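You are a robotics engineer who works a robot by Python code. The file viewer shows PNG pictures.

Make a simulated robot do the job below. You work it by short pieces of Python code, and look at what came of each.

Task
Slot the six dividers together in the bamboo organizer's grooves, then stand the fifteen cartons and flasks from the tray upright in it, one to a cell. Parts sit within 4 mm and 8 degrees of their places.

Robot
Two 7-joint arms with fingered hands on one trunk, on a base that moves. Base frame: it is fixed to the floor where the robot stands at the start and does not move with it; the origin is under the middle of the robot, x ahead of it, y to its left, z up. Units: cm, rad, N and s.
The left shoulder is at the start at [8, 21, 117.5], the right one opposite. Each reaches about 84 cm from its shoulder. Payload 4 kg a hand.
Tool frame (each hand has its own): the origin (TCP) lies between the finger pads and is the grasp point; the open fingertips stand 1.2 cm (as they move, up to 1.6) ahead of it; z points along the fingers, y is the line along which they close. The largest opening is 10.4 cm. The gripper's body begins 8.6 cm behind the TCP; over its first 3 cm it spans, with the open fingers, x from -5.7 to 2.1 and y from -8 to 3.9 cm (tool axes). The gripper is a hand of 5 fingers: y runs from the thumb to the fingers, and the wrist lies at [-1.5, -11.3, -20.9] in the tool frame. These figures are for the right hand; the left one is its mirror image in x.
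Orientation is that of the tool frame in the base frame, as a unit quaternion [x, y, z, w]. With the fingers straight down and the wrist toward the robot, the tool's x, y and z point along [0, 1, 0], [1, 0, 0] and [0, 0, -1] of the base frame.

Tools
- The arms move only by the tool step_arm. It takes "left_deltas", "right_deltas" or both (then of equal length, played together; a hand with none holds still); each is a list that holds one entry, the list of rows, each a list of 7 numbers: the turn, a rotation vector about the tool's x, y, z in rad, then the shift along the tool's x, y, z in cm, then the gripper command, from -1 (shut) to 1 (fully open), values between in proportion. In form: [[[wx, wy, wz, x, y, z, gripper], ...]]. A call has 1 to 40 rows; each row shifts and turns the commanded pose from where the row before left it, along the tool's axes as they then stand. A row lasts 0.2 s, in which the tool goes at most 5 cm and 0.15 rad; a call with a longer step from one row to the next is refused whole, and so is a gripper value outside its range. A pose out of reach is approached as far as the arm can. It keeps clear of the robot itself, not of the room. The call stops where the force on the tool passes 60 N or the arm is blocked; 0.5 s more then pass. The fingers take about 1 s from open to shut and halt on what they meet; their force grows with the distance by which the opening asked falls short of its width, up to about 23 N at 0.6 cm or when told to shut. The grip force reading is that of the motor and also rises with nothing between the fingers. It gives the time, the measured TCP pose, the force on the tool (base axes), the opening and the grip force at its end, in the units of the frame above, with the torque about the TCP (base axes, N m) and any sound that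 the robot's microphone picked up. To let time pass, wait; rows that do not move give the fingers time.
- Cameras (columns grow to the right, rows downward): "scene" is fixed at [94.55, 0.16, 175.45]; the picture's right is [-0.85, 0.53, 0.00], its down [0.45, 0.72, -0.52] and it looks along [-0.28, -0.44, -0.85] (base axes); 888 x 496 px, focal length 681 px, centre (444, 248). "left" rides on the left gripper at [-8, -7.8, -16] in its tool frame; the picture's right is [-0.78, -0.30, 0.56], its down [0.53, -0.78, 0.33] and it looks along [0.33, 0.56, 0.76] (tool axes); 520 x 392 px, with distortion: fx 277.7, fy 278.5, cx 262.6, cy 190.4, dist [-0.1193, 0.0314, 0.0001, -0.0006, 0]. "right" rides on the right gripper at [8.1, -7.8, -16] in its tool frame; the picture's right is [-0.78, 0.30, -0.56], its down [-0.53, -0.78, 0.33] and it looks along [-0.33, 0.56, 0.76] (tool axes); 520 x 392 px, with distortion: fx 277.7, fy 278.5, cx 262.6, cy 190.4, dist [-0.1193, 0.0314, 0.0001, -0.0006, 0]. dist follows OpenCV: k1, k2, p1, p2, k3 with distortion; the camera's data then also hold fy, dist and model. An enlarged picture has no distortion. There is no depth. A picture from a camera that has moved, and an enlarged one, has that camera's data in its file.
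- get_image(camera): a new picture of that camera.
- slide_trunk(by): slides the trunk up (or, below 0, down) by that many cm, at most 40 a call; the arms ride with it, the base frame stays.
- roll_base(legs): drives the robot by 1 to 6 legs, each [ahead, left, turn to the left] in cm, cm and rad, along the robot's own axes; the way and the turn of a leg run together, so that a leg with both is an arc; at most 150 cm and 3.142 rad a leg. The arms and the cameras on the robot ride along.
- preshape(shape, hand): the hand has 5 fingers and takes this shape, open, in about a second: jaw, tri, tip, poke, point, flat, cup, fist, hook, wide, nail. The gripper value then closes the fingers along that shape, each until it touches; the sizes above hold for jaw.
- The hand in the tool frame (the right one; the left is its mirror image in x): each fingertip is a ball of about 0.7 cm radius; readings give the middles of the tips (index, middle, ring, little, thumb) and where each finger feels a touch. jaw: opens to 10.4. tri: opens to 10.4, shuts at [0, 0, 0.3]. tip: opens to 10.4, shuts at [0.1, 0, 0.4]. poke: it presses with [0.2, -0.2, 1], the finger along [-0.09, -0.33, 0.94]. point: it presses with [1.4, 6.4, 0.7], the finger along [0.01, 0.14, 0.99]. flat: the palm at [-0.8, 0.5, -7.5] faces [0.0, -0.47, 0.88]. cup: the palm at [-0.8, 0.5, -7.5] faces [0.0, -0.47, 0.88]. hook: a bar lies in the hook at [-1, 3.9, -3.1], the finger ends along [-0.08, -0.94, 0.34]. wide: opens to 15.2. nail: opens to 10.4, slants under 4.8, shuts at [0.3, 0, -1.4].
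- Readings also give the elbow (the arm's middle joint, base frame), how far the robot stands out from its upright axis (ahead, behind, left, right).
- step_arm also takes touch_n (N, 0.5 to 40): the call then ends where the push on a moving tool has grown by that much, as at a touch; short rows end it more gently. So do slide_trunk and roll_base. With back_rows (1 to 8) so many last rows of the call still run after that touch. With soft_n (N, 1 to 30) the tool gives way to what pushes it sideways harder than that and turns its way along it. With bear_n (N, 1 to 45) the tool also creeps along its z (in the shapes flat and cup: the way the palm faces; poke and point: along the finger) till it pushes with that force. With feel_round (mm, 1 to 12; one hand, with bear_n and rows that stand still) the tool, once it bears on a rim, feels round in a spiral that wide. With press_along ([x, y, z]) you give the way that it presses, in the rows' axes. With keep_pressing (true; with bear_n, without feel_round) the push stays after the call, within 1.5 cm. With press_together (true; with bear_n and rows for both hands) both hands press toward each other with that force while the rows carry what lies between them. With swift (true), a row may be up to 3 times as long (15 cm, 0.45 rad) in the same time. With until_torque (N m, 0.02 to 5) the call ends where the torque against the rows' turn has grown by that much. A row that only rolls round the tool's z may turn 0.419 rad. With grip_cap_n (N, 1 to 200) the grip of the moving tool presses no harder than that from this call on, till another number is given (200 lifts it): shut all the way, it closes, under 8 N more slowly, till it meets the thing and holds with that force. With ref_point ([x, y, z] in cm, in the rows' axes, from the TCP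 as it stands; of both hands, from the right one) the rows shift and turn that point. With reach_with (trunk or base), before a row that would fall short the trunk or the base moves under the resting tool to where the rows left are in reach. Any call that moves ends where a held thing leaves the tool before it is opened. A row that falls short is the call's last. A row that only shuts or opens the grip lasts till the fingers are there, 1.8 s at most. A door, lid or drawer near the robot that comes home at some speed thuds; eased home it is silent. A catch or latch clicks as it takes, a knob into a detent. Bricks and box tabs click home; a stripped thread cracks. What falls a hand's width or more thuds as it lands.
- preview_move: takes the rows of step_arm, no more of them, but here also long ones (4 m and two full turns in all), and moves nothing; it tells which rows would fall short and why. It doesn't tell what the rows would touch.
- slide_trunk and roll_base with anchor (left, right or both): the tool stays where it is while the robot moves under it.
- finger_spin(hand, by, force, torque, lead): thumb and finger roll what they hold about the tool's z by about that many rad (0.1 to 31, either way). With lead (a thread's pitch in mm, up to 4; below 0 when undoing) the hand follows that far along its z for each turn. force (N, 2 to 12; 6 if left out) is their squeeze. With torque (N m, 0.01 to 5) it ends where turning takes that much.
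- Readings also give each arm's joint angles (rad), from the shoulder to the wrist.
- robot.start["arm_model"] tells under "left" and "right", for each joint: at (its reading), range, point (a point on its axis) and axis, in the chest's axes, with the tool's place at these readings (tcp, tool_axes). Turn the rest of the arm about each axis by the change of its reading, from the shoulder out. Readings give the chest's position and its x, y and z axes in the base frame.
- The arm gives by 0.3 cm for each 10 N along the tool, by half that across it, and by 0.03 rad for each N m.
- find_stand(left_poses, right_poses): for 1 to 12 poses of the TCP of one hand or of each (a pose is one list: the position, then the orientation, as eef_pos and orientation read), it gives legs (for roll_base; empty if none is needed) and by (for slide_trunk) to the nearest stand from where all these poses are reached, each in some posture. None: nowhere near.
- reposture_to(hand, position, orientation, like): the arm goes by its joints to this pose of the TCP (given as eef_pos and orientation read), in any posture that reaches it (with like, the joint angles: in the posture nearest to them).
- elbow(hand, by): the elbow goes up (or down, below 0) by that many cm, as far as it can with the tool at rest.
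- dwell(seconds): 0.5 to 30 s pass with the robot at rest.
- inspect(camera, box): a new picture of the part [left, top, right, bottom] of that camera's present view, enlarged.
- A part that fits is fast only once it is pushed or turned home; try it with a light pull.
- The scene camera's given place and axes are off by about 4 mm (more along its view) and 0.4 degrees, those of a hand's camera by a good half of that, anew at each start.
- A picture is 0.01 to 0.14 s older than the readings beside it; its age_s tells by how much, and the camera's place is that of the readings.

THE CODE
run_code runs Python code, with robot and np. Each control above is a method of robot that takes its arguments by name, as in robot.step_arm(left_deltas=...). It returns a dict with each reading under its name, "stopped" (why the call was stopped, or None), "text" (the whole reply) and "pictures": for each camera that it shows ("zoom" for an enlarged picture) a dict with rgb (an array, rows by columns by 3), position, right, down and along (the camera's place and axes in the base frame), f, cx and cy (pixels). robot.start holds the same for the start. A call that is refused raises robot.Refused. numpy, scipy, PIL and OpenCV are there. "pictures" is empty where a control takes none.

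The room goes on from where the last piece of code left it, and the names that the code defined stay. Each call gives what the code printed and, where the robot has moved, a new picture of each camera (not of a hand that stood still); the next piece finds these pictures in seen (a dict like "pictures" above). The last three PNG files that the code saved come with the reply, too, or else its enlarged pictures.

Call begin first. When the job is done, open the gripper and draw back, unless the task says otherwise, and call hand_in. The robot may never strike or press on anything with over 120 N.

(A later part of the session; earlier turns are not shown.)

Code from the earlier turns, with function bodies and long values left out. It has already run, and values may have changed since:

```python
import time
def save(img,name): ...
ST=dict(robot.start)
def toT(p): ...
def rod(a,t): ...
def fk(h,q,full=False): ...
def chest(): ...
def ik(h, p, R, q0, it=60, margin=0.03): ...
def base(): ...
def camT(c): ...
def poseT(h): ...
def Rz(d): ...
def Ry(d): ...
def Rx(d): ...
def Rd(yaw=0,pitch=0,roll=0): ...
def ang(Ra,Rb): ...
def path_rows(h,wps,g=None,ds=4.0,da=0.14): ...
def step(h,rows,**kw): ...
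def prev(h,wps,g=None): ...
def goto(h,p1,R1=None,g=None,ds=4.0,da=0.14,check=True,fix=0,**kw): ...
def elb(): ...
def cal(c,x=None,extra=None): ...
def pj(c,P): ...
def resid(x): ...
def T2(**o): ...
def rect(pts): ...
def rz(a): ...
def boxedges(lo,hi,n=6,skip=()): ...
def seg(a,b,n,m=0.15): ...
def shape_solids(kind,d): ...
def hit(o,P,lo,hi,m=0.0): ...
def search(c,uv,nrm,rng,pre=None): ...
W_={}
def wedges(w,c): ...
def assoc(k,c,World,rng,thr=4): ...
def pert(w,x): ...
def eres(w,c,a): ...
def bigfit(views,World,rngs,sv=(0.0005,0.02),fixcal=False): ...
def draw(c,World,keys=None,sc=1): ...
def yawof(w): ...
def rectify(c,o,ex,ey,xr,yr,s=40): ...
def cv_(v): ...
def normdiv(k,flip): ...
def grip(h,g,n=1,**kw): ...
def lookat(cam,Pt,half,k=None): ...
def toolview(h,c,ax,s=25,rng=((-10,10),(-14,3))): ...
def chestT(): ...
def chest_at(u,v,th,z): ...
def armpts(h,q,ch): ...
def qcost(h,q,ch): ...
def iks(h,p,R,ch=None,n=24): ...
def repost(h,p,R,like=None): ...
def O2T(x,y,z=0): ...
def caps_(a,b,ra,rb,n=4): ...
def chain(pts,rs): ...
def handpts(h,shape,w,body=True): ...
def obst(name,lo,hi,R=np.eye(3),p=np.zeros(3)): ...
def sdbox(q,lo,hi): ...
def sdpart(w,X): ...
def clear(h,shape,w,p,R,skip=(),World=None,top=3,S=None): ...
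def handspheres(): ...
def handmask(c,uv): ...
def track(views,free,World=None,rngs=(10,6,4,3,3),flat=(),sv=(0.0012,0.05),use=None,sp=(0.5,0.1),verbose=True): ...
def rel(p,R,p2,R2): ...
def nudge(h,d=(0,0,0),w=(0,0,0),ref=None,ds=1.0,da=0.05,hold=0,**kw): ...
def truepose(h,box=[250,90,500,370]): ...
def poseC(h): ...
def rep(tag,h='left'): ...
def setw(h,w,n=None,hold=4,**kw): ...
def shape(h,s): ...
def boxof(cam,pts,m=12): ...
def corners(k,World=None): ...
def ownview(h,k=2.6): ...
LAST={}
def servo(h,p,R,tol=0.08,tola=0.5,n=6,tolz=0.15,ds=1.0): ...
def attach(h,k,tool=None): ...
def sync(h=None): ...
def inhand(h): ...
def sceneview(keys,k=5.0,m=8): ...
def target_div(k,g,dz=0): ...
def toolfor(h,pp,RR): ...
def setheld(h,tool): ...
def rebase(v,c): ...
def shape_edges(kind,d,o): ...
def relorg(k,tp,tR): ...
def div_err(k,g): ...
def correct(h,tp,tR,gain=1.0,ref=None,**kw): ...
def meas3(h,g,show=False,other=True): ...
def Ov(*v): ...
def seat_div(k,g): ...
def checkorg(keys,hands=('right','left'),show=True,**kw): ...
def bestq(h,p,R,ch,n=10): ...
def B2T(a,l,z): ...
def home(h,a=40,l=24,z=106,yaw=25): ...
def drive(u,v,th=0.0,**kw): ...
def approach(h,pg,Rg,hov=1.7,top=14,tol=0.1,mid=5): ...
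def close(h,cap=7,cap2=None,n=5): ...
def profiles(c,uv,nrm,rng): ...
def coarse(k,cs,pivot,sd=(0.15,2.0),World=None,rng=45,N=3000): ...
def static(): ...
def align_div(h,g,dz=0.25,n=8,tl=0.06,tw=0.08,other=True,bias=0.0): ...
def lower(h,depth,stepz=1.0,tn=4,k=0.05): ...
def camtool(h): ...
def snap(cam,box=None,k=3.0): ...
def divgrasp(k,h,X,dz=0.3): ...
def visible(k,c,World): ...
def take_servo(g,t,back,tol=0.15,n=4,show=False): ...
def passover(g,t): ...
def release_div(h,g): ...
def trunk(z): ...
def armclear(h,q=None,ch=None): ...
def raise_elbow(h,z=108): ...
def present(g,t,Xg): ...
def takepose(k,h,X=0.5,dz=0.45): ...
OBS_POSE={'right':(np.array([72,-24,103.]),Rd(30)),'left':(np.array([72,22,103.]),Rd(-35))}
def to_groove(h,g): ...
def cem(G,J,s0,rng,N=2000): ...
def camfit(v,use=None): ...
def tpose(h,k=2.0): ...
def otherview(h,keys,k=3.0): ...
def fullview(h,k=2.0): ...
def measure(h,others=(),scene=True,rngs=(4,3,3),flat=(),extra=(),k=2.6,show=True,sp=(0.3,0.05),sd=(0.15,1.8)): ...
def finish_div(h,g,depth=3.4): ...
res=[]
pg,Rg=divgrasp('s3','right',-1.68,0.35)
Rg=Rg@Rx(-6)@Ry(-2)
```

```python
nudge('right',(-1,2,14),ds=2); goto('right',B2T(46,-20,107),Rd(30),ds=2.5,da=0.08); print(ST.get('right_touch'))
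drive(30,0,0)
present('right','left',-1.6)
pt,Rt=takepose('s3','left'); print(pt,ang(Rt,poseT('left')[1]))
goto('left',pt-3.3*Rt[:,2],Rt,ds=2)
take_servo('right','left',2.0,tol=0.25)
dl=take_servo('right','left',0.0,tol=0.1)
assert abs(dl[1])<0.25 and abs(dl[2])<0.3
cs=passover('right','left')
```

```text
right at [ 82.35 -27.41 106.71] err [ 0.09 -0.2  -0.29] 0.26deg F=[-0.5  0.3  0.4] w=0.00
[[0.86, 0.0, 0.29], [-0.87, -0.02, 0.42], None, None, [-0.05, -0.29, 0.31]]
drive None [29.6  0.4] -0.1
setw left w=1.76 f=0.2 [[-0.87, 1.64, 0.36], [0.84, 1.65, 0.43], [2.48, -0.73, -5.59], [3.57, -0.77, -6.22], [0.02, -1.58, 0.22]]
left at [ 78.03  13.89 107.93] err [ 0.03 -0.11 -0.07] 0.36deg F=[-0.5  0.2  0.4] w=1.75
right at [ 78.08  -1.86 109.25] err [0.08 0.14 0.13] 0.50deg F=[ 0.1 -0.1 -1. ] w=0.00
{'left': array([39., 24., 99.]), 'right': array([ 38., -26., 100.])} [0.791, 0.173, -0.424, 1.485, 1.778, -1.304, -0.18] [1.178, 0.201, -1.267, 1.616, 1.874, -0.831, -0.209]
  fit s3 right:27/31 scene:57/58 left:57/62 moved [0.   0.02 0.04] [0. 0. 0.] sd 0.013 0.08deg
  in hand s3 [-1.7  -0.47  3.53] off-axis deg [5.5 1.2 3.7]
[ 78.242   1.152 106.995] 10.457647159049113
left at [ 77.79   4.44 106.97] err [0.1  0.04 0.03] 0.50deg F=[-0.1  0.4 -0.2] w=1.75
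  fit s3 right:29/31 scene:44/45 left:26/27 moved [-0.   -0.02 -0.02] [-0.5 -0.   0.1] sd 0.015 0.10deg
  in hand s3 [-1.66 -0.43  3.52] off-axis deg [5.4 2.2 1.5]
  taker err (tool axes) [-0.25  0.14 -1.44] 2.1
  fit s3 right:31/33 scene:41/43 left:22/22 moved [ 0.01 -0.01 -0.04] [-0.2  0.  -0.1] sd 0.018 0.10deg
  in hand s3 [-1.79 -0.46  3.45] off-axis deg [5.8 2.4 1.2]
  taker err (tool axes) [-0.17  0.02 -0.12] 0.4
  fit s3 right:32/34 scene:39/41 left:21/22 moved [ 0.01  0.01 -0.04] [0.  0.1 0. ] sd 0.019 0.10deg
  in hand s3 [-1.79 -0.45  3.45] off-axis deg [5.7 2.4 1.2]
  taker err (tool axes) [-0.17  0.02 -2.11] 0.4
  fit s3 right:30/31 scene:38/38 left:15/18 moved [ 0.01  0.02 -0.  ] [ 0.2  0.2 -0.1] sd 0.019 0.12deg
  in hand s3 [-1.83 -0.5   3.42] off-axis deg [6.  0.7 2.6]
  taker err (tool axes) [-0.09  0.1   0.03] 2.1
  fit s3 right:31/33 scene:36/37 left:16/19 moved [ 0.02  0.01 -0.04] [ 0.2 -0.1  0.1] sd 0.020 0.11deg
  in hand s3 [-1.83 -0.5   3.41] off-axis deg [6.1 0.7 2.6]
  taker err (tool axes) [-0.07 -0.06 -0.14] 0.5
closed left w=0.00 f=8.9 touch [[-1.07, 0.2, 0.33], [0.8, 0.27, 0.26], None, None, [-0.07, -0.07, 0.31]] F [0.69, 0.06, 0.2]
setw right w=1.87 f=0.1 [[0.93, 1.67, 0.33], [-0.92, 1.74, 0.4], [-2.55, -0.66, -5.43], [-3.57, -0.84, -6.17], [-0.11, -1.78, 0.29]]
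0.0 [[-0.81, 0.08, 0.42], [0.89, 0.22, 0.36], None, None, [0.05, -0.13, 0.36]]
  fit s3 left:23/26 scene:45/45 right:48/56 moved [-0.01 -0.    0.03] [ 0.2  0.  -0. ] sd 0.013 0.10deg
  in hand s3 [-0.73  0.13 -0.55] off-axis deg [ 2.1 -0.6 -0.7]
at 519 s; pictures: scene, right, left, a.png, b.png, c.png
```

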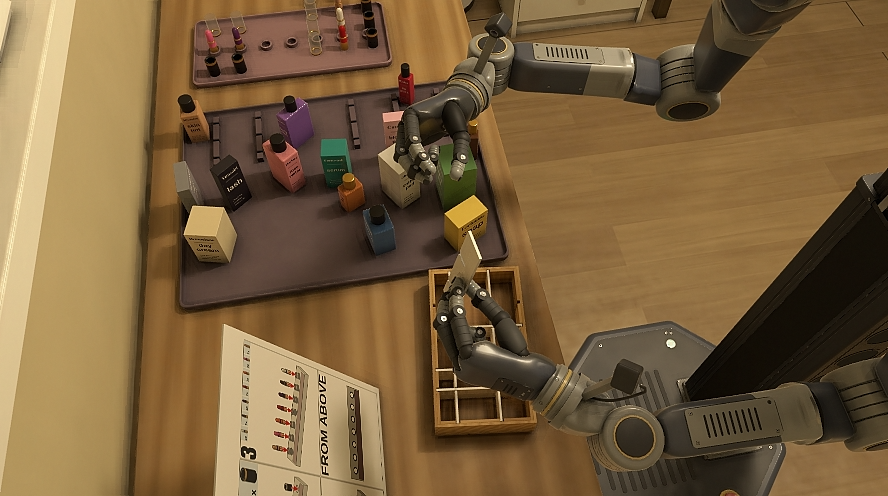

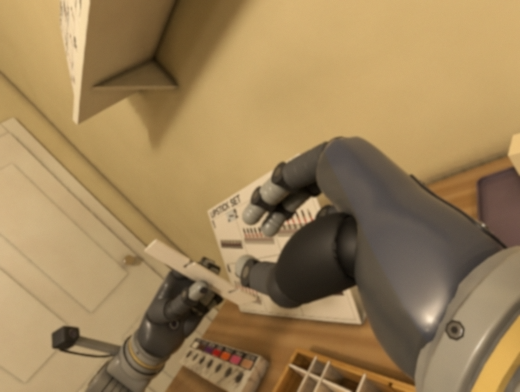

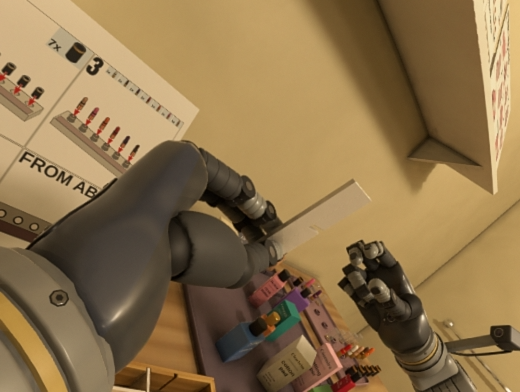

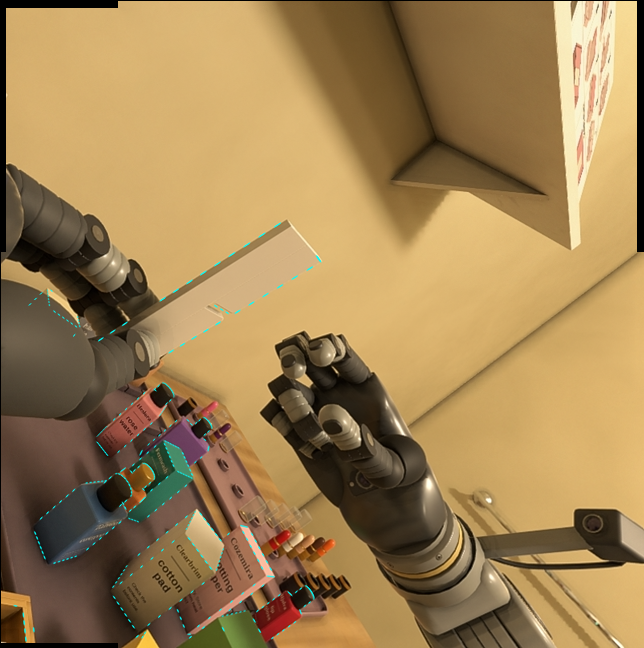

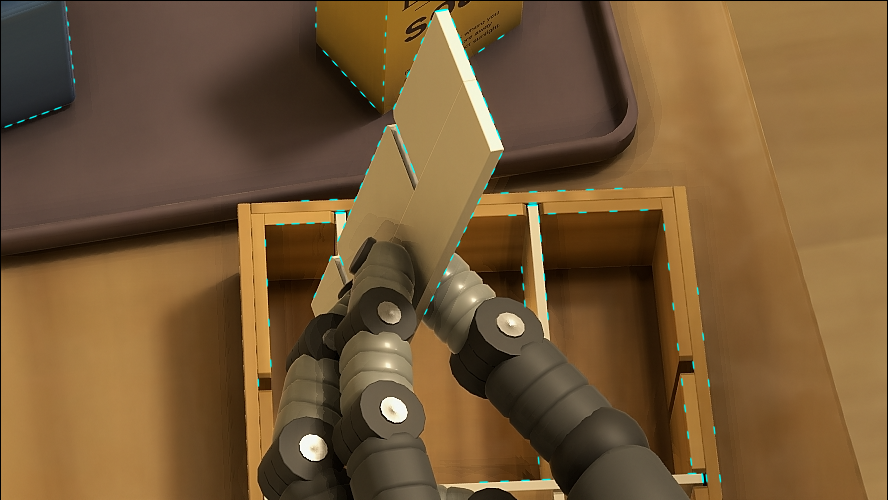

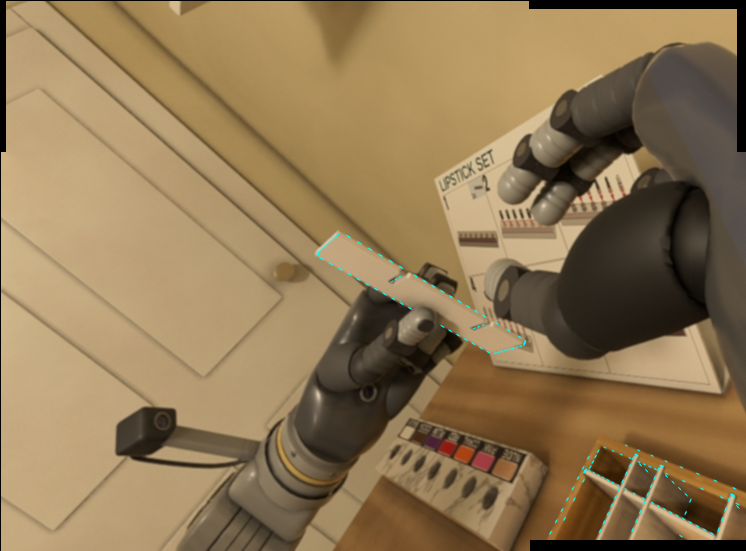

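```python
OBS_POSE['right']=(np.array([72,-29,103.]),Rd(30))
to_groove('left',0)
ok=align_div('left',0,dz=0.3); print(ok)
if ok:
    nudge('left',(0,0,-0.7),ds=0.14,hold=2); print(toT(ST['left_mean force'])); E,a=meas3('left',0,show=True)
    if E[:,2].max()<-0.15: finish_div('left',0,depth=3.3)
```

```text
right at [ 71.97 -29.01 102.83] err [-0.03 -0.01 -0.17] 0.58deg F=[-0.3 -0.1  0. ] w=1.87
left at [74.58 -7.76 99.34] err [-0.05 -0.15 -0.05] 0.20deg F=[-0.1 -0.   0. ] w=0.00
{'left': array([ 61.,  27., 111.]), 'right': array([ 36., -45., 112.])} [0.176, 0.932, -1.044, 1.347, 1.292, -1.354, -0.824] (23.02, 'holder') (28.14, 'green')
  fit s3 left:30/30 right:39/39 moved [-0.   -0.   -0.01] [ 0.   0.2 -0.1] sd 0.011 0.14deg
  fit org left:51/53 scene:52/53 right:101/106 moved [ 0. -0.  0.] [-0. -0. -0.] sd 0.003 0.02deg
  in hand s3 [-0.83  0.09 -0.53] off-axis deg [ 3.5 -0.7  1.4]
  ends [[-0.05, 0.53, 2.11], [-0.06, 0.04, 2.06]] rot [ 1.38  0.17 -2.18]
  ends [[-0.05, 0.53, 2.11], [-0.06, 0.04, 2.06]] rot [ 1.38  0.17 -2.18]
  fit s3 left:39/39 right:38/38 moved [-0.02  0.01  0.01] [-0.2 -0.3  0.1] sd 0.011 0.14deg
  fit org left:42/44 scene:56/57 right:97/104 moved [ 0. -0.  0.] [ 0. -0.  0.] sd 0.003 0.02deg
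  in hand s3 [-0.84  0.08 -0.52] off-axis deg [3.3 0.8 0. ]
  ends [[0.11, -0.2, 0.18], [0.11, 0.1, 0.47]] rot [ 0.06 -1.32  1.38]
  fit s3 left:38/38 right:38/38 moved [ 0.01 -0.01 -0.  ] [ 0.1 -0.   0. ] sd 0.010 0.13deg
  fit org left:44/45 scene:56/57 right:104/109 moved [-0.  0. -0.] [ 0. -0.  0.] sd 0.003 0.02deg
  in hand s3 [-0.84  0.08 -0.52] off-axis deg [3.3 0.7 0.1]
  ends [[0.09, -0.16, 0.13], [0.09, 0.04, 0.28]] rot [-0.38 -0.68  0.91]
  fit s3 left:38/38 right:36/36 moved [ 0.01 -0.02 -0.01] [ 0.3  0.2 -0.1] sd 0.011 0.14deg
  fit org left:43/44 scene:54/55 right:103/108 moved [ 0. -0.  0.] [ 0. -0. -0.] sd 0.003 0.02deg
  in hand s3 [-0.84  0.08 -0.52] off-axis deg [3.3 0.8 0. ]
  ends [[-0.02, -0.03, 0.25], [-0.02, 0.06, 0.29]] rot [ 0.13 -0.2   0.41]
True
[-0.465 -0.924  0.52 ]
  fit s3 left:35/35 right:36/36 moved [ 0.02 -0.02 -0.03] [-0.   0.4 -0.2] sd 0.011 0.14deg
  fit org left:41/42 scene:59/60 right:101/106 moved [-0.  0. -0.] [ 0. -0. -0.] sd 0.003 0.02deg
  in hand s3 [-0.86  0.08 -0.52] off-axis deg [2.1 1.  0.5]
  ends [[0.0, 0.04, -0.45], [0.0, 0.04, -0.37]] rot [-1.05 -0.35  0.01]
  ends [[0.0, 0.04, -0.45], [0.0, 0.04, -0.37]] rot [-1.05 -0.35  0.01]
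   lower 0.55 [-0.3 -0.  -0.1] [-0.5  0.1 -0.2]
   lower 1.09 [-1.1  0.1 -0.2] [-1.1 -0.2  0.8]
  fit s3 left:30/30 right:27/27 moved [-0.   -0.    0.01] [ 0.3 -0.2 -0.1] sd 0.012 0.17deg
  fit org left:40/43 scene:60/61 right:92/97 moved [ 0. -0. -0.] [-0.  0. -0.] sd 0.003 0.02deg
  in hand s3 [-0.87  0.09 -0.53] off-axis deg [3.1 0.5 0.7]
  ends [[0.04, -0.01, -1.53], [0.04, -0.06, -1.56]] rot [-0.03  0.14 -0.22]
   lower 0.5 [0.3 1.6 0.6] [0.  1.8 0.9]
   lower 1.0 [ 0.3 -0.6 -0.1] [-0.9 -0.1  0.3]
  fit s3 left:27/27 right:24/24 moved [ 0.  0. -0.] [-0.1  0.   0.1] sd 0.012 0.17deg
  fit org left:39/41 scene:60/62 right:94/99 moved [-0.  0. -0.] [-0.  0. -0.] sd 0.003 0.02deg
  in hand s3 [-0.84  0.09 -0.52] off-axis deg [3.  0.3 0.5]
  ends [[-0.04, 0.05, -2.49], [-0.04, 0.04, -2.57]] rot [-0.17  0.32 -0.05]
   lower 0.5 [-0.4 -0.6 -0. ] [-0.3 -0.9  0. ]
   lower 0.77 [-0.1 -0.7  0. ] [ 1.  -0.6  0.3]
  fit s3 left:21/21 right:19/19 moved [-0.02  0.01 -0.01] [-0.2  0.2 -0.1] sd 0.016 0.24deg
  fit org left:40/41 scene:59/62 right:93/96 moved [-0. -0. -0.] [-0.  0. -0.] sd 0.003 0.02deg
  in hand s3 [-0.84  0.12 -0.49] off-axis deg [3.1 0.1 0.4]
  ends [[-0.02, 0.05, -3.22], [-0.02, 0.06, -3.33]] rot [0.02 0.53 0.02]
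setw left w=1.07 f=0.0 [[-0.92, 1.21, 0.41], [0.93, 1.21, 0.44], [2.5, -0.68, -5.48], [3.57, -0.77, -6.23], [0.0, -1.22, 0.37]]
  fit org scene:65/66 right:148/153 left:69/74 moved [ 0.  0. -0.] [0. 0. 0.] sd 0.004 0.02deg
  fit s1 scene:33/33 right:37/37 left:38/38 moved [-0. -0. -0.] [ 0.1 -0.1  0. ] sd 0.014 0.10deg
  fit s2 scene:40/40 right:21/21 left:18/18 moved [-0.    0.    0.01] [0.1 0.  0. ] sd 0.010 0.10deg
  fit s3 scene:8/8 right:37/37 left:38/38 moved [0.05 0.05 0.03] [-0.  0.  0.] sd 0.015 0.12deg
  fit s4 scene:19/19 right:37/37 left:38/38 moved [0.   0.02 0.03] [-0.3  0.1  0.1] sd 0.015 0.12deg
  fit l1 scene:25/25 right:58/62 left:54/54 moved [-0.   -0.01  0.  ] [0.1 0.1 0. ] sd 0.017 0.14deg
  fit l2 scene:40/40 right:61/62 left:52/52 moved [-0.   -0.01  0.02] [-0.1  0.  -0. ] sd 0.014 0.09deg
  ends [[0.03, 0.05, -3.56], [0.03, 0.05, -3.57]] rot [-0.02  0.04  0.02]
at 549 s; pictures: scene, right, left, a.png, b.png, c.png
```

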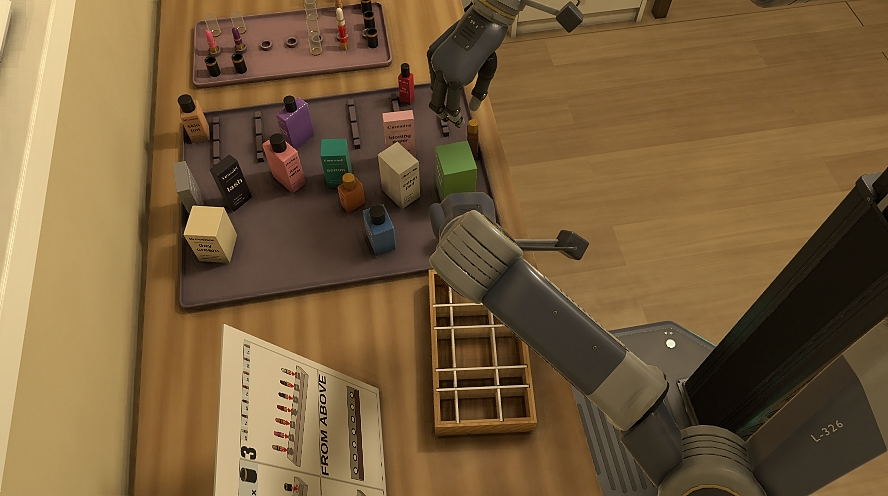

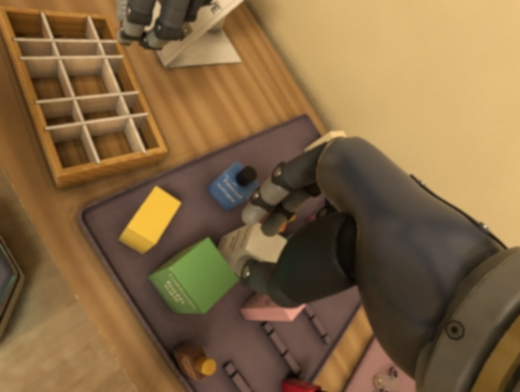

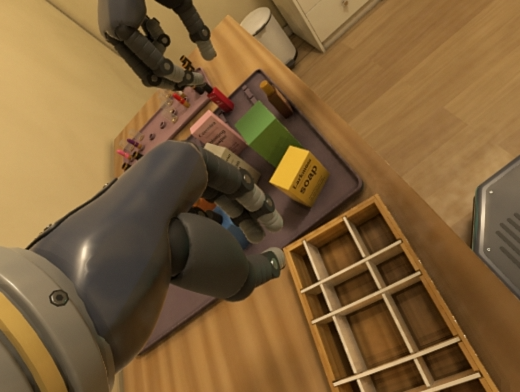

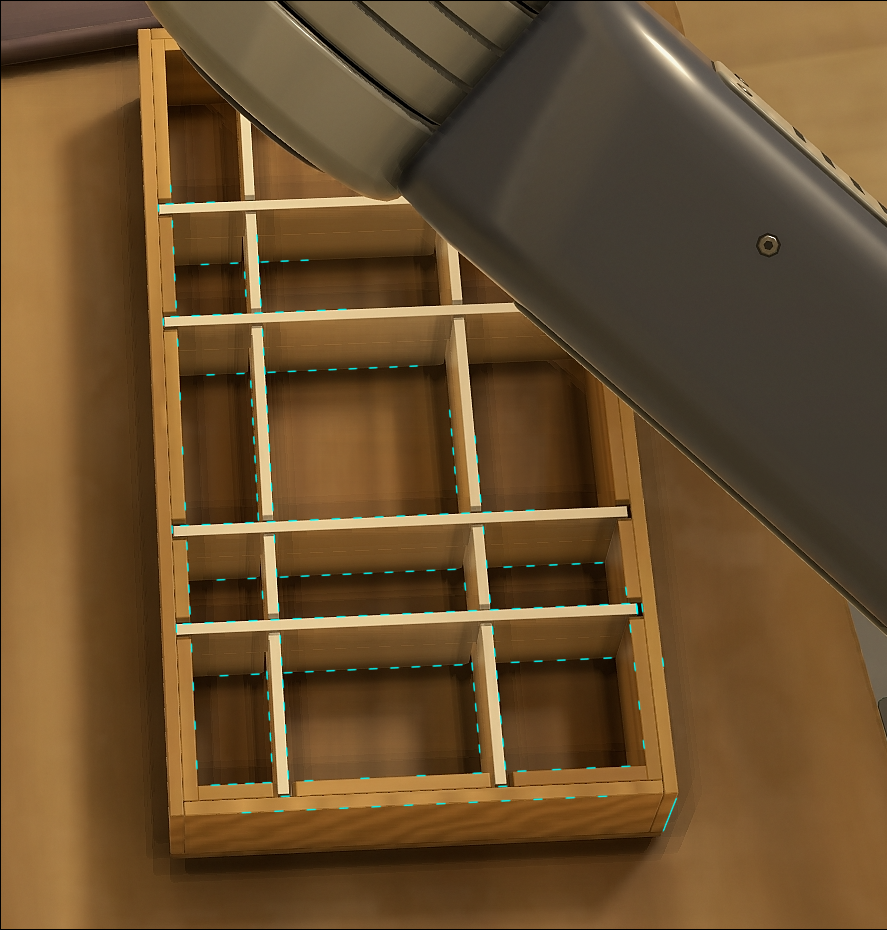

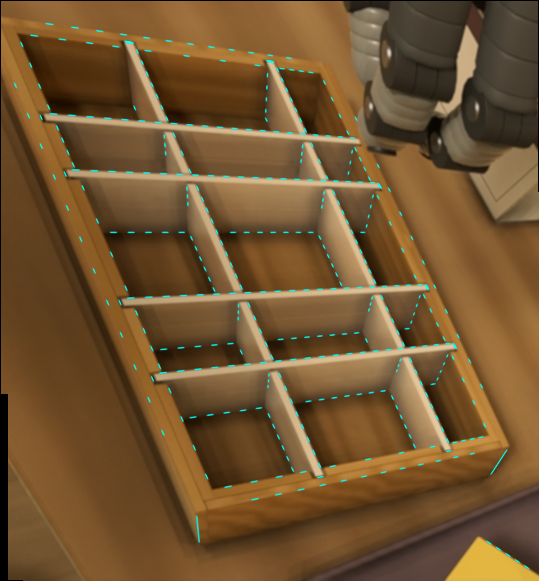

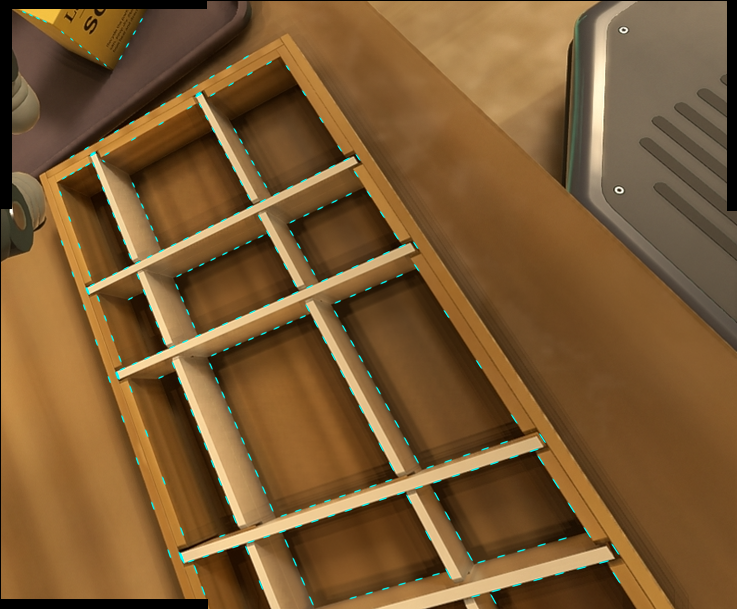

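```python
CELL=dict(blue=(0,0),cream=(1,0),pink=(2,0),tint=(0,1),rose=(1,1),brown=(2,1),yellow=(0,2),green=(1,2),grey=(2,2),orange=(0,3),purple=(1,3),red=(2,3),teal=(0,4),white=(1,4),black=(2,4))
ITEMS=list(CELL); CW=[3.55,5.35,1.95]; CL=[4.95,3.15,5.85,2.35,4.05]
def cellbox(k):
    o=W_['org']; i,j=CELL[k]; off=lambda n,ax:((W_[n]['p']-o['p'])@o['R'])[ax]
    xs=[-6.25,off('l1',0),off('l2',0),6.25]; ys=[-11.55,off('s3',1),off('s4',1),off('s1',1),off('s2',1),11.55]
    return xs[i]+0.15,xs[i+1]-0.15,ys[j]+0.15,ys[j+1]-0.15
def swapped(k):
    i,j=CELL[k]; d=W_[k]['d']; return abs(d[1]-CW[i])+abs(d[0]-CL[j])<abs(d[0]-CW[i])+abs(d[1]-CL[j])
def cellpose(k,flip=0,dz=-3.6):
    o=W_['org']; b=cellbox(k)
    return o['p']+o['R']@[(b[0]+b[1])/2,(b[2]+b[3])/2,o['d'][2]+dz], o['R']@rz(np.pi/2*swapped(k)+np.pi*flip)
for k in ITEMS:
    b=cellbox(k); d=W_[k]['d'][:2][::-1] if swapped(k) else W_[k]['d'][:2]; print(k,np.round([b[1]-b[0]-d[0],b[3]-b[2]-d[1]],2),end='; ')
wrap=lambda a:(a+180)%360-180
YR={'right':(-35,105),'left':(-105,35)}
def grasp_local(k,kind,rel_):
    d=W_[k]['d']
    if kind=='cap': return d[3]-0.6,2*d[4]
    return d[2]-(0.6 if W_[k]['kind']=='box' else 0.7),(d[0] if rel_%180==0 else d[1])
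def cands(k):
    w=W_[k]; y0=yawof(w); out=[]
    G=[('body',r) for r in (0,90,180,270) if (w['d'][1] if r%180==0 else w['d'][0])>2.9]
    if w['kind']=='flask': G+=[('cap',r) for r in range(0,360,15)]
    for h in ('right','left'):
        for kind,r in G:
            yp=wrap(y0+r)
            if not YR[h][0]<=yp<=YR[h][1]: continue
            z,wd=grasp_local(k,kind,r); pp=w['p']+[0,0,z]; Rp=Rd(yp,2)
            if (pp+Rp@[0,-11.3,-20.9])[0]>106.5: continue
            for flip in (0,1):
                cp,cR=cellpose(k,flip); yq=wrap(np.degrees(np.arctan2(cR[1,0],cR[0,0]))+r)
                if not YR[h][0]<=yq<=YR[h][1]: continue
                for drop in (0.15,0.9):
                    out.append(dict(k=k,h=h,kind=kind,r=r,flip=flip,yp=yp,yq=yq,z=z,wd=wd,drop=drop))
    return out
def evalc(c,items):
    k=c['k']; S=handpts(c['h'],'tri',c['wd']+1.4); X=S[:,:3]@Rd(c['yp'],2).T+W_[k]['p']+[0,0,c['z']]
    c['pick']=np.array([9 if o==k else (sdpart(W_[o],X)-S[:,3]).min() for o in items])
    st=clear(c['h'],'tri',0,W_[k]['p']+[0,0,c['z']],Rd(c['yp'],2),skip=items,S=S,top=1)[0][0]
    S=handpts(c['h'],'tri',c['wd']+0.9); pq=cellpose(k)[0]+[0,0,c['z']+c['drop']]; X=S[:,:3]@Rd(c['yq'],2).T+pq
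    c['place']=np.array([9 if o==k else (sdpart(FIN[o],X)-S[:,3]).min() for o in items])
    c['st']=min(st,clear(c['h'],'tri',0,pq,Rd(c['yq'],2),skip=items,S=S,top=1)[0][0])
    c['pen']=(0.25 if c['kind']=='cap' else 0)+(0.5 if c['drop']>0.5 else 0)+0.004*max(0,-(c['yp'] if c['h']=='right' else -c['yp']))+0.004*max(0,-10-(c['yq'] if c['h']=='right' else -c['yq']))
FIN={k:dict(W_[k],p=cellpose(k)[0],R=cellpose(k)[1]) for k in ITEMS}
def plan(items):
    C={k:cands(k) for k in items}
    for k in items:
        for c in C[k]: evalc(c,items)
    n=len(items); N=1<<n; bits=((np.arange(N)[:,None]>>np.arange(n))&1).astype(bool); cost={};arg={}
    for i,k in enumerate(items):
        best=np.full(N,1e6); a=np.zeros(N,int)
        for j,c in enumerate(C[k]):
            cl=np.minimum(np.where(bits,c['place'],c['pick']).min(1),c['st']); v=np.exp(-2.5*(np.minimum(cl,2)-0.6))+c['pen']
            a[v<best]=j; best=np.minimum(best,v)
        cost[i],arg[i]=best,a
    D=np.full(N,1e9); D[N-1]=0; nx=np.zeros(N,int)
    for s in range(N-2,-1,-1):
        for i in range(n):
            if not s>>i&1:
                v=cost[i][s]+D[s|1<<i]
                if v<D[s]: D[s]=v; nx[s]=i
    s=0; out=[]
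    while s!=N-1:
        i=nx[s]; c=C[items[i]][arg[i][s]]; b=bits[s]; pk=np.where(b,9,c['pick']); pl=np.where(b,c['place'],9)
        print('%-7s %-5s %-4s r=%3d pickyaw %4.0f placeyaw %4.0f w=%.1f drop %.1f | pick %.2f %s | place %.2f %s | st %.1f'%(c['k'],c['h'],c['kind'],c['r'],c['yp'],c['yq'],c['wd'],c['drop'],pk.min(),items[pk.argmin()],pl.min(),items[pl.argmin()],c['st']))
        out.append(c); s|=1<<i
    return out
print(); t0=time.time(); PLAN=plan(ITEMS); print(time.time()-t0)
```

```text
blue [0.28 0.29]; cream [0.24 0.3 ]; pink [0.24 0.3 ]; tint [0.22 0.24]; rose [0.23 0.22]; brown [0.2 0.2]; yellow [0.28 0.31]; green [0.25 0.3 ]; grey [0.27 0.31]; orange [0.27 0.21]; purple [0.22 0.28]; red [0.2  0.29]; teal [0.27 0.22]; white [0.24 0.21]; black [0.27 0.26]; 
tint    right body r=180 pickyaw    2 placeyaw   82 w=3.1 drop 0.1 | pick 9.00 tint | place 9.00 blue | st 1.7
blue    right body r=180 pickyaw   13 placeyaw   -8 w=3.5 drop 0.1 | pick 3.57 orange | place 1.74 tint | st 1.3
cream   left  body r=180 pickyaw  -14 placeyaw  -98 w=4.9 drop 0.1 | pick 2.30 grey | place 1.99 blue | st 2.8
orange  right cap  r=195 pickyaw   43 placeyaw    7 w=1.9 drop 0.1 | pick 1.59 white | place 4.46 tint | st 2.2
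brown   left  cap  r= 60 pickyaw  -42 placeyaw  -38 w=1.6 drop 0.1 | pick 2.30 green | place 2.09 cream | st 3.0
red     right cap  r=270 pickyaw   57 placeyaw   -8 w=1.5 drop 0.1 | pick 7.52 pink | place 5.11 orange | st 3.6
yellow  left  body r= 90 pickyaw  -63 placeyaw   -8 w=3.5 drop 0.1 | pick 0.28 green | place 2.15 tint | st 1.8
teal    right body r=270 pickyaw   82 placeyaw   -8 w=3.5 drop 0.1 | pick 2.79 rose | place 2.42 orange | st 3.3
black   left  body r= 90 pickyaw  -52 placeyaw   -8 w=1.9 drop 0.1 | pick 2.20 grey | place 2.13 red | st 4.8
grey    right body r= 90 pickyaw    7 placeyaw   -8 w=1.9 drop 0.1 | pick 9.00 blue | place 2.80 red | st 3.3
white   right body r=180 pickyaw   31 placeyaw   82 w=4.0 drop 0.1 | pick 2.03 green | place 1.91 black | st 4.3
green   left  body r= 90 pickyaw  -86 placeyaw  -98 w=5.9 drop 0.1 | pick 4.34 pink | place 1.29 white | st 4.7
rose    left  cap  r= 75 pickyaw  -69 placeyaw  -23 w=2.3 drop 0.1 | pick 3.30 purple | place 0.78 green | st 5.8
pink    right body r=270 pickyaw   89 placeyaw   -8 w=2.0 drop 0.1 | pick 9.00 blue | place 1.04 cream | st 5.4
purple  right cap  r=180 pickyaw   40 placeyaw   -8 w=1.8 drop 0.9 | pick 9.00 blue | place 0.21 green | st 6.0
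4.978376865386963
at 549 s; pictures: none, as the robot has not moved
```

```python
import inspect
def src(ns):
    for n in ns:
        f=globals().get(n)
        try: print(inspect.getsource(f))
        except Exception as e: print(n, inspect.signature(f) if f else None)
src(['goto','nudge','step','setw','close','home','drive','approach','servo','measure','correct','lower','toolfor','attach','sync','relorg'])
```

```text
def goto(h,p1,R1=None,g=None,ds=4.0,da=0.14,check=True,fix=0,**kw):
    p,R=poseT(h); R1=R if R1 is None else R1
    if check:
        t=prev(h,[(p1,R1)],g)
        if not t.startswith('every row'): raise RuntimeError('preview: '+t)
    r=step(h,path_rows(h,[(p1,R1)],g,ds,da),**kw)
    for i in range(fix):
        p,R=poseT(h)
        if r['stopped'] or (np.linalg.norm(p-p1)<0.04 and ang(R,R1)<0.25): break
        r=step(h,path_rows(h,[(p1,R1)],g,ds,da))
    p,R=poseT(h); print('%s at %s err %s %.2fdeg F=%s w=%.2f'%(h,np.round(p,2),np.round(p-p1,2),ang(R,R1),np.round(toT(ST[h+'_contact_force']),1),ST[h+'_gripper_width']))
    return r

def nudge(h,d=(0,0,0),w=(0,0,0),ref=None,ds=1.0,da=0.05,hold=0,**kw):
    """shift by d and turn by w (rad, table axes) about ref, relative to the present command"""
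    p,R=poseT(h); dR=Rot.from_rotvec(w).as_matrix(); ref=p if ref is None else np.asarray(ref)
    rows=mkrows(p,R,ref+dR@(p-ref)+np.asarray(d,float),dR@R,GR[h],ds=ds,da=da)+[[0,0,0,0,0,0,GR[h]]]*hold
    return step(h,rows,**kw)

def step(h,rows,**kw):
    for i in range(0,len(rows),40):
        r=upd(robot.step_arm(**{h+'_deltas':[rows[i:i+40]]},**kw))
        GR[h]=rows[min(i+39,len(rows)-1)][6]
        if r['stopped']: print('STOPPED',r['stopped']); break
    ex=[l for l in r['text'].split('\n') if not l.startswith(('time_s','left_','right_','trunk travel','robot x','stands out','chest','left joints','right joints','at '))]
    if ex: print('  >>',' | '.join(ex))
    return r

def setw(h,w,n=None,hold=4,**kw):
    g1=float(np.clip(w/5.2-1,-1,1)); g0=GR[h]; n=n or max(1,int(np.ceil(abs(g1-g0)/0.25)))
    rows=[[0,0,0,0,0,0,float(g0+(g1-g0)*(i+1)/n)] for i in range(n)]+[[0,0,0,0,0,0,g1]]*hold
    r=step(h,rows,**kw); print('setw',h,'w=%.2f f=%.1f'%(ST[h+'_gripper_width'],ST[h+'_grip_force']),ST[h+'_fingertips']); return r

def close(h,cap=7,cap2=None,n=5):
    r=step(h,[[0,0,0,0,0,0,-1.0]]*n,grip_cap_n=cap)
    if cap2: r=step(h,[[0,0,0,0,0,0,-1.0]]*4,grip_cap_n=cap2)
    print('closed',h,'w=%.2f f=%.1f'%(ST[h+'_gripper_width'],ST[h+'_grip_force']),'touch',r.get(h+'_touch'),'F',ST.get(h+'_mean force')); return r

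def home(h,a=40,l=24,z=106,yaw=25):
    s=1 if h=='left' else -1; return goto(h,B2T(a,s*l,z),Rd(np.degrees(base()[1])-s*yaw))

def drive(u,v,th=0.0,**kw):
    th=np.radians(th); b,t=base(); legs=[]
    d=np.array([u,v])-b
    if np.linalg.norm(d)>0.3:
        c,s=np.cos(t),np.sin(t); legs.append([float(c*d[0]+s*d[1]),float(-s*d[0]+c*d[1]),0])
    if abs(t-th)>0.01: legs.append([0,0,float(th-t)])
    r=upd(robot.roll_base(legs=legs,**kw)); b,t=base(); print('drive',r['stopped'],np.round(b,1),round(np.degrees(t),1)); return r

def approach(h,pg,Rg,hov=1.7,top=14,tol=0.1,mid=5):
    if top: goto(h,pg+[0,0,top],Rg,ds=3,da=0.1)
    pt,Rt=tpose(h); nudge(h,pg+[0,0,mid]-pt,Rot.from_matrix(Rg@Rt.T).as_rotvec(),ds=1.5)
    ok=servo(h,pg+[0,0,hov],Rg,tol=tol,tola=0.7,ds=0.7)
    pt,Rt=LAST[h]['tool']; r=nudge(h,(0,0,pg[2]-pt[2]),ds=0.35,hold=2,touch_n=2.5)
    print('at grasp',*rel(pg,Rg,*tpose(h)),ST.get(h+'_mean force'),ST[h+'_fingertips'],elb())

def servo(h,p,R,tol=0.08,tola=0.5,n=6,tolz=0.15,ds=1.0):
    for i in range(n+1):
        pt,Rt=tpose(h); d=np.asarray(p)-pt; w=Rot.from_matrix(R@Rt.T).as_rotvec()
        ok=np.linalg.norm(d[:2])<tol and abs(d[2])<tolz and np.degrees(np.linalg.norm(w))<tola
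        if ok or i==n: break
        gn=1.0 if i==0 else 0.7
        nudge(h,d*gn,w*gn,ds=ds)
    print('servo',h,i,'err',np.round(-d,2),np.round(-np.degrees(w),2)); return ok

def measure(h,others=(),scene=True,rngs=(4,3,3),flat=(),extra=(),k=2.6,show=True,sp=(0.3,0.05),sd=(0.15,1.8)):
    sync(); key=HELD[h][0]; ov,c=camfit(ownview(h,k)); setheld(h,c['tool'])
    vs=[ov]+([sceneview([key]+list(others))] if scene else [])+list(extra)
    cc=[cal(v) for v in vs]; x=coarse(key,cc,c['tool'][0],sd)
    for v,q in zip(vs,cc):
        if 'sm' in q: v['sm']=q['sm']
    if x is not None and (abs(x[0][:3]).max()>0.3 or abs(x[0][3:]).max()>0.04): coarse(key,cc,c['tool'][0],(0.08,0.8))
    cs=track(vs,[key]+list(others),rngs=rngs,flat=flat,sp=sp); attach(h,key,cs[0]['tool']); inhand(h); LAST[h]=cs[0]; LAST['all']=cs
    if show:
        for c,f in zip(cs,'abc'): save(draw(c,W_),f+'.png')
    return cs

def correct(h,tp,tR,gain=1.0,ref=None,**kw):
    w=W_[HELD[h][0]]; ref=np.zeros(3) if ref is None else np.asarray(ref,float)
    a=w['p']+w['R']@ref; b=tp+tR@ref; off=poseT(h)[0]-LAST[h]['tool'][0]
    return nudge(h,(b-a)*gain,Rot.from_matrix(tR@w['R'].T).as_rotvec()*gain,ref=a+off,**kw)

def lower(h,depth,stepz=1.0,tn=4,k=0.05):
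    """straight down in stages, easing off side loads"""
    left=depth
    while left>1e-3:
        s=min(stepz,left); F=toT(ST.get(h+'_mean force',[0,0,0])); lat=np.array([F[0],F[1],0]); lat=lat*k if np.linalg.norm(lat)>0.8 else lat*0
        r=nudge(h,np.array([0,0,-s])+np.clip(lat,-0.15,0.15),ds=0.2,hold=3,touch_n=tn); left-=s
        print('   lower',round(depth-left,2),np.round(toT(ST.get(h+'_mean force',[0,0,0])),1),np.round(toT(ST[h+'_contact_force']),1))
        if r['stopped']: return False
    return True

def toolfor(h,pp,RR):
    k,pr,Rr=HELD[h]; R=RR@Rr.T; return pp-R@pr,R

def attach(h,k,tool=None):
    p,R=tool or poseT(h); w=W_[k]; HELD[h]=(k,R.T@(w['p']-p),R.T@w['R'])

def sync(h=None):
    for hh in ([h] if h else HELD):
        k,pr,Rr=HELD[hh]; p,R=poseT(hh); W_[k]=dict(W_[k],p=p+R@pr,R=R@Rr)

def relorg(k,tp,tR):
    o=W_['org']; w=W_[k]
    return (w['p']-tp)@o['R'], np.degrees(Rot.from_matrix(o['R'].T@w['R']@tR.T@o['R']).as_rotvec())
at 549 s; pictures: none, as the robot has not moved
```

```python
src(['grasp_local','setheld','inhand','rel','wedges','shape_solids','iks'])
print(YR)
z=snap('scene',boxof('scene',np.concatenate([corners(x) for x in ITEMS]),10),4.0)
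save(draw(cal(z),W_),'a.png')
z=sceneview(['org']); save(draw(cal(z),W_),'b.png')
save(robot.get_image(camera='scene')['pictures']['scene']['rgb'],'c.png')
for k in ITEMS:
    b=cellbox(k); print(k,np.round(W_[k]['p'],2),round(yawof(W_[k]),1),np.round(W_[k]['d'],2),CELL[k],np.round([b[1]-b[0],b[3]-b[2]],2),swapped(k))
print(toT(robot.get_image(camera='scene')['pictures']['scene']['position']))
```

```text
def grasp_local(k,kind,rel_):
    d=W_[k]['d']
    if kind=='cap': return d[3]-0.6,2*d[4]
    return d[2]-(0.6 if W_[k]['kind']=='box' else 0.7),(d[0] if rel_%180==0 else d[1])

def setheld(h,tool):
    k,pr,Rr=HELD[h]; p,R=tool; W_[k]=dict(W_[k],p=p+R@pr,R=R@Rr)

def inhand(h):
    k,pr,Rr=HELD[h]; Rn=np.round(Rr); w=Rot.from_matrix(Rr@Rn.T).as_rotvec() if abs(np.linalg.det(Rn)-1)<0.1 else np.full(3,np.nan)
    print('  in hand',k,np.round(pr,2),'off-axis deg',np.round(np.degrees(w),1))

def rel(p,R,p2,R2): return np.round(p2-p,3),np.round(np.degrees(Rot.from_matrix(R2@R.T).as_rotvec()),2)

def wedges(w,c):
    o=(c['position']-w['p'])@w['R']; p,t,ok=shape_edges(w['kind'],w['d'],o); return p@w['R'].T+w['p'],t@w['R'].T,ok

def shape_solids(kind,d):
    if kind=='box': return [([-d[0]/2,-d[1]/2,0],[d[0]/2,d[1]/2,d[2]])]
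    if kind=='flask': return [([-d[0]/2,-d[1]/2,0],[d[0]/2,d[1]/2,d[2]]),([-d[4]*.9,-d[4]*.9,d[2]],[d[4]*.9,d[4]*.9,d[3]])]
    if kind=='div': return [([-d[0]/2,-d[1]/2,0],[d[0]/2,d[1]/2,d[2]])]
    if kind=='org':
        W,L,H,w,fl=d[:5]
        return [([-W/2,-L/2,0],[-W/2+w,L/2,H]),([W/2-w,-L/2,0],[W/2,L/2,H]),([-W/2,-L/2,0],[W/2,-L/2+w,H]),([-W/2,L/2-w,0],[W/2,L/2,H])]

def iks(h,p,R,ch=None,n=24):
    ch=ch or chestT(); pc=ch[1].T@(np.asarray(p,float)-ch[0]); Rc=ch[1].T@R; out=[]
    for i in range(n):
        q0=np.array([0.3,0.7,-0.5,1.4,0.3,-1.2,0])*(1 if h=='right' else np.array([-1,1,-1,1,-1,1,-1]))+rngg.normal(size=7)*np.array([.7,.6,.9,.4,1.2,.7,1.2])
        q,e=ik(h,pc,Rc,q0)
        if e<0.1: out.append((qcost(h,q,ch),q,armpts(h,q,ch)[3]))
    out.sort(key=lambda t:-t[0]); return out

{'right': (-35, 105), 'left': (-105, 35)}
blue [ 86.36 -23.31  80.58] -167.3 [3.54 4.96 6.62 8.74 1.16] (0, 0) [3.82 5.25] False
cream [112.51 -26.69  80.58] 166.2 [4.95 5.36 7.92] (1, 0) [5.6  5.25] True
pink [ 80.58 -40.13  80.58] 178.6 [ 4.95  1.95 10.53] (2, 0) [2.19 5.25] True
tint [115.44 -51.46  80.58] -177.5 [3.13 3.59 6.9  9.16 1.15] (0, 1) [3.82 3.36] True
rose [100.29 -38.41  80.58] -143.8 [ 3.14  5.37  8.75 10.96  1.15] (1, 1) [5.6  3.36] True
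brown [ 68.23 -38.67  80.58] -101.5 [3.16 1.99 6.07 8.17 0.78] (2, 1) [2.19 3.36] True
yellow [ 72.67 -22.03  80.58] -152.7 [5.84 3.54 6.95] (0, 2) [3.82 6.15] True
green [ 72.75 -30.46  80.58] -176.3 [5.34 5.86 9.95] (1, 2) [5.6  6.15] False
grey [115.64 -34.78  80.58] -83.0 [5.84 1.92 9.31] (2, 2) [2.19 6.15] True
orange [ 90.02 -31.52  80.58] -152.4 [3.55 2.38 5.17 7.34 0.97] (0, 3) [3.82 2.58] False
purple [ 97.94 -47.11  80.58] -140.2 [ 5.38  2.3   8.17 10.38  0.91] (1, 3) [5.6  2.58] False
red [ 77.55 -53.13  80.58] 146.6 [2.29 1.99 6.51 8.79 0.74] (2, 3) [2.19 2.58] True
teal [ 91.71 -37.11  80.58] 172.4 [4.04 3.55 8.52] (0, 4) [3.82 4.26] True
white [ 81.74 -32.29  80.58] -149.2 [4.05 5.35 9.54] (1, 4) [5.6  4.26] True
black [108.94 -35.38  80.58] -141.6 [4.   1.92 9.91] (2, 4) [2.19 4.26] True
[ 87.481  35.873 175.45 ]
at 549 s; pictures: a.png, b.png, c.png
```

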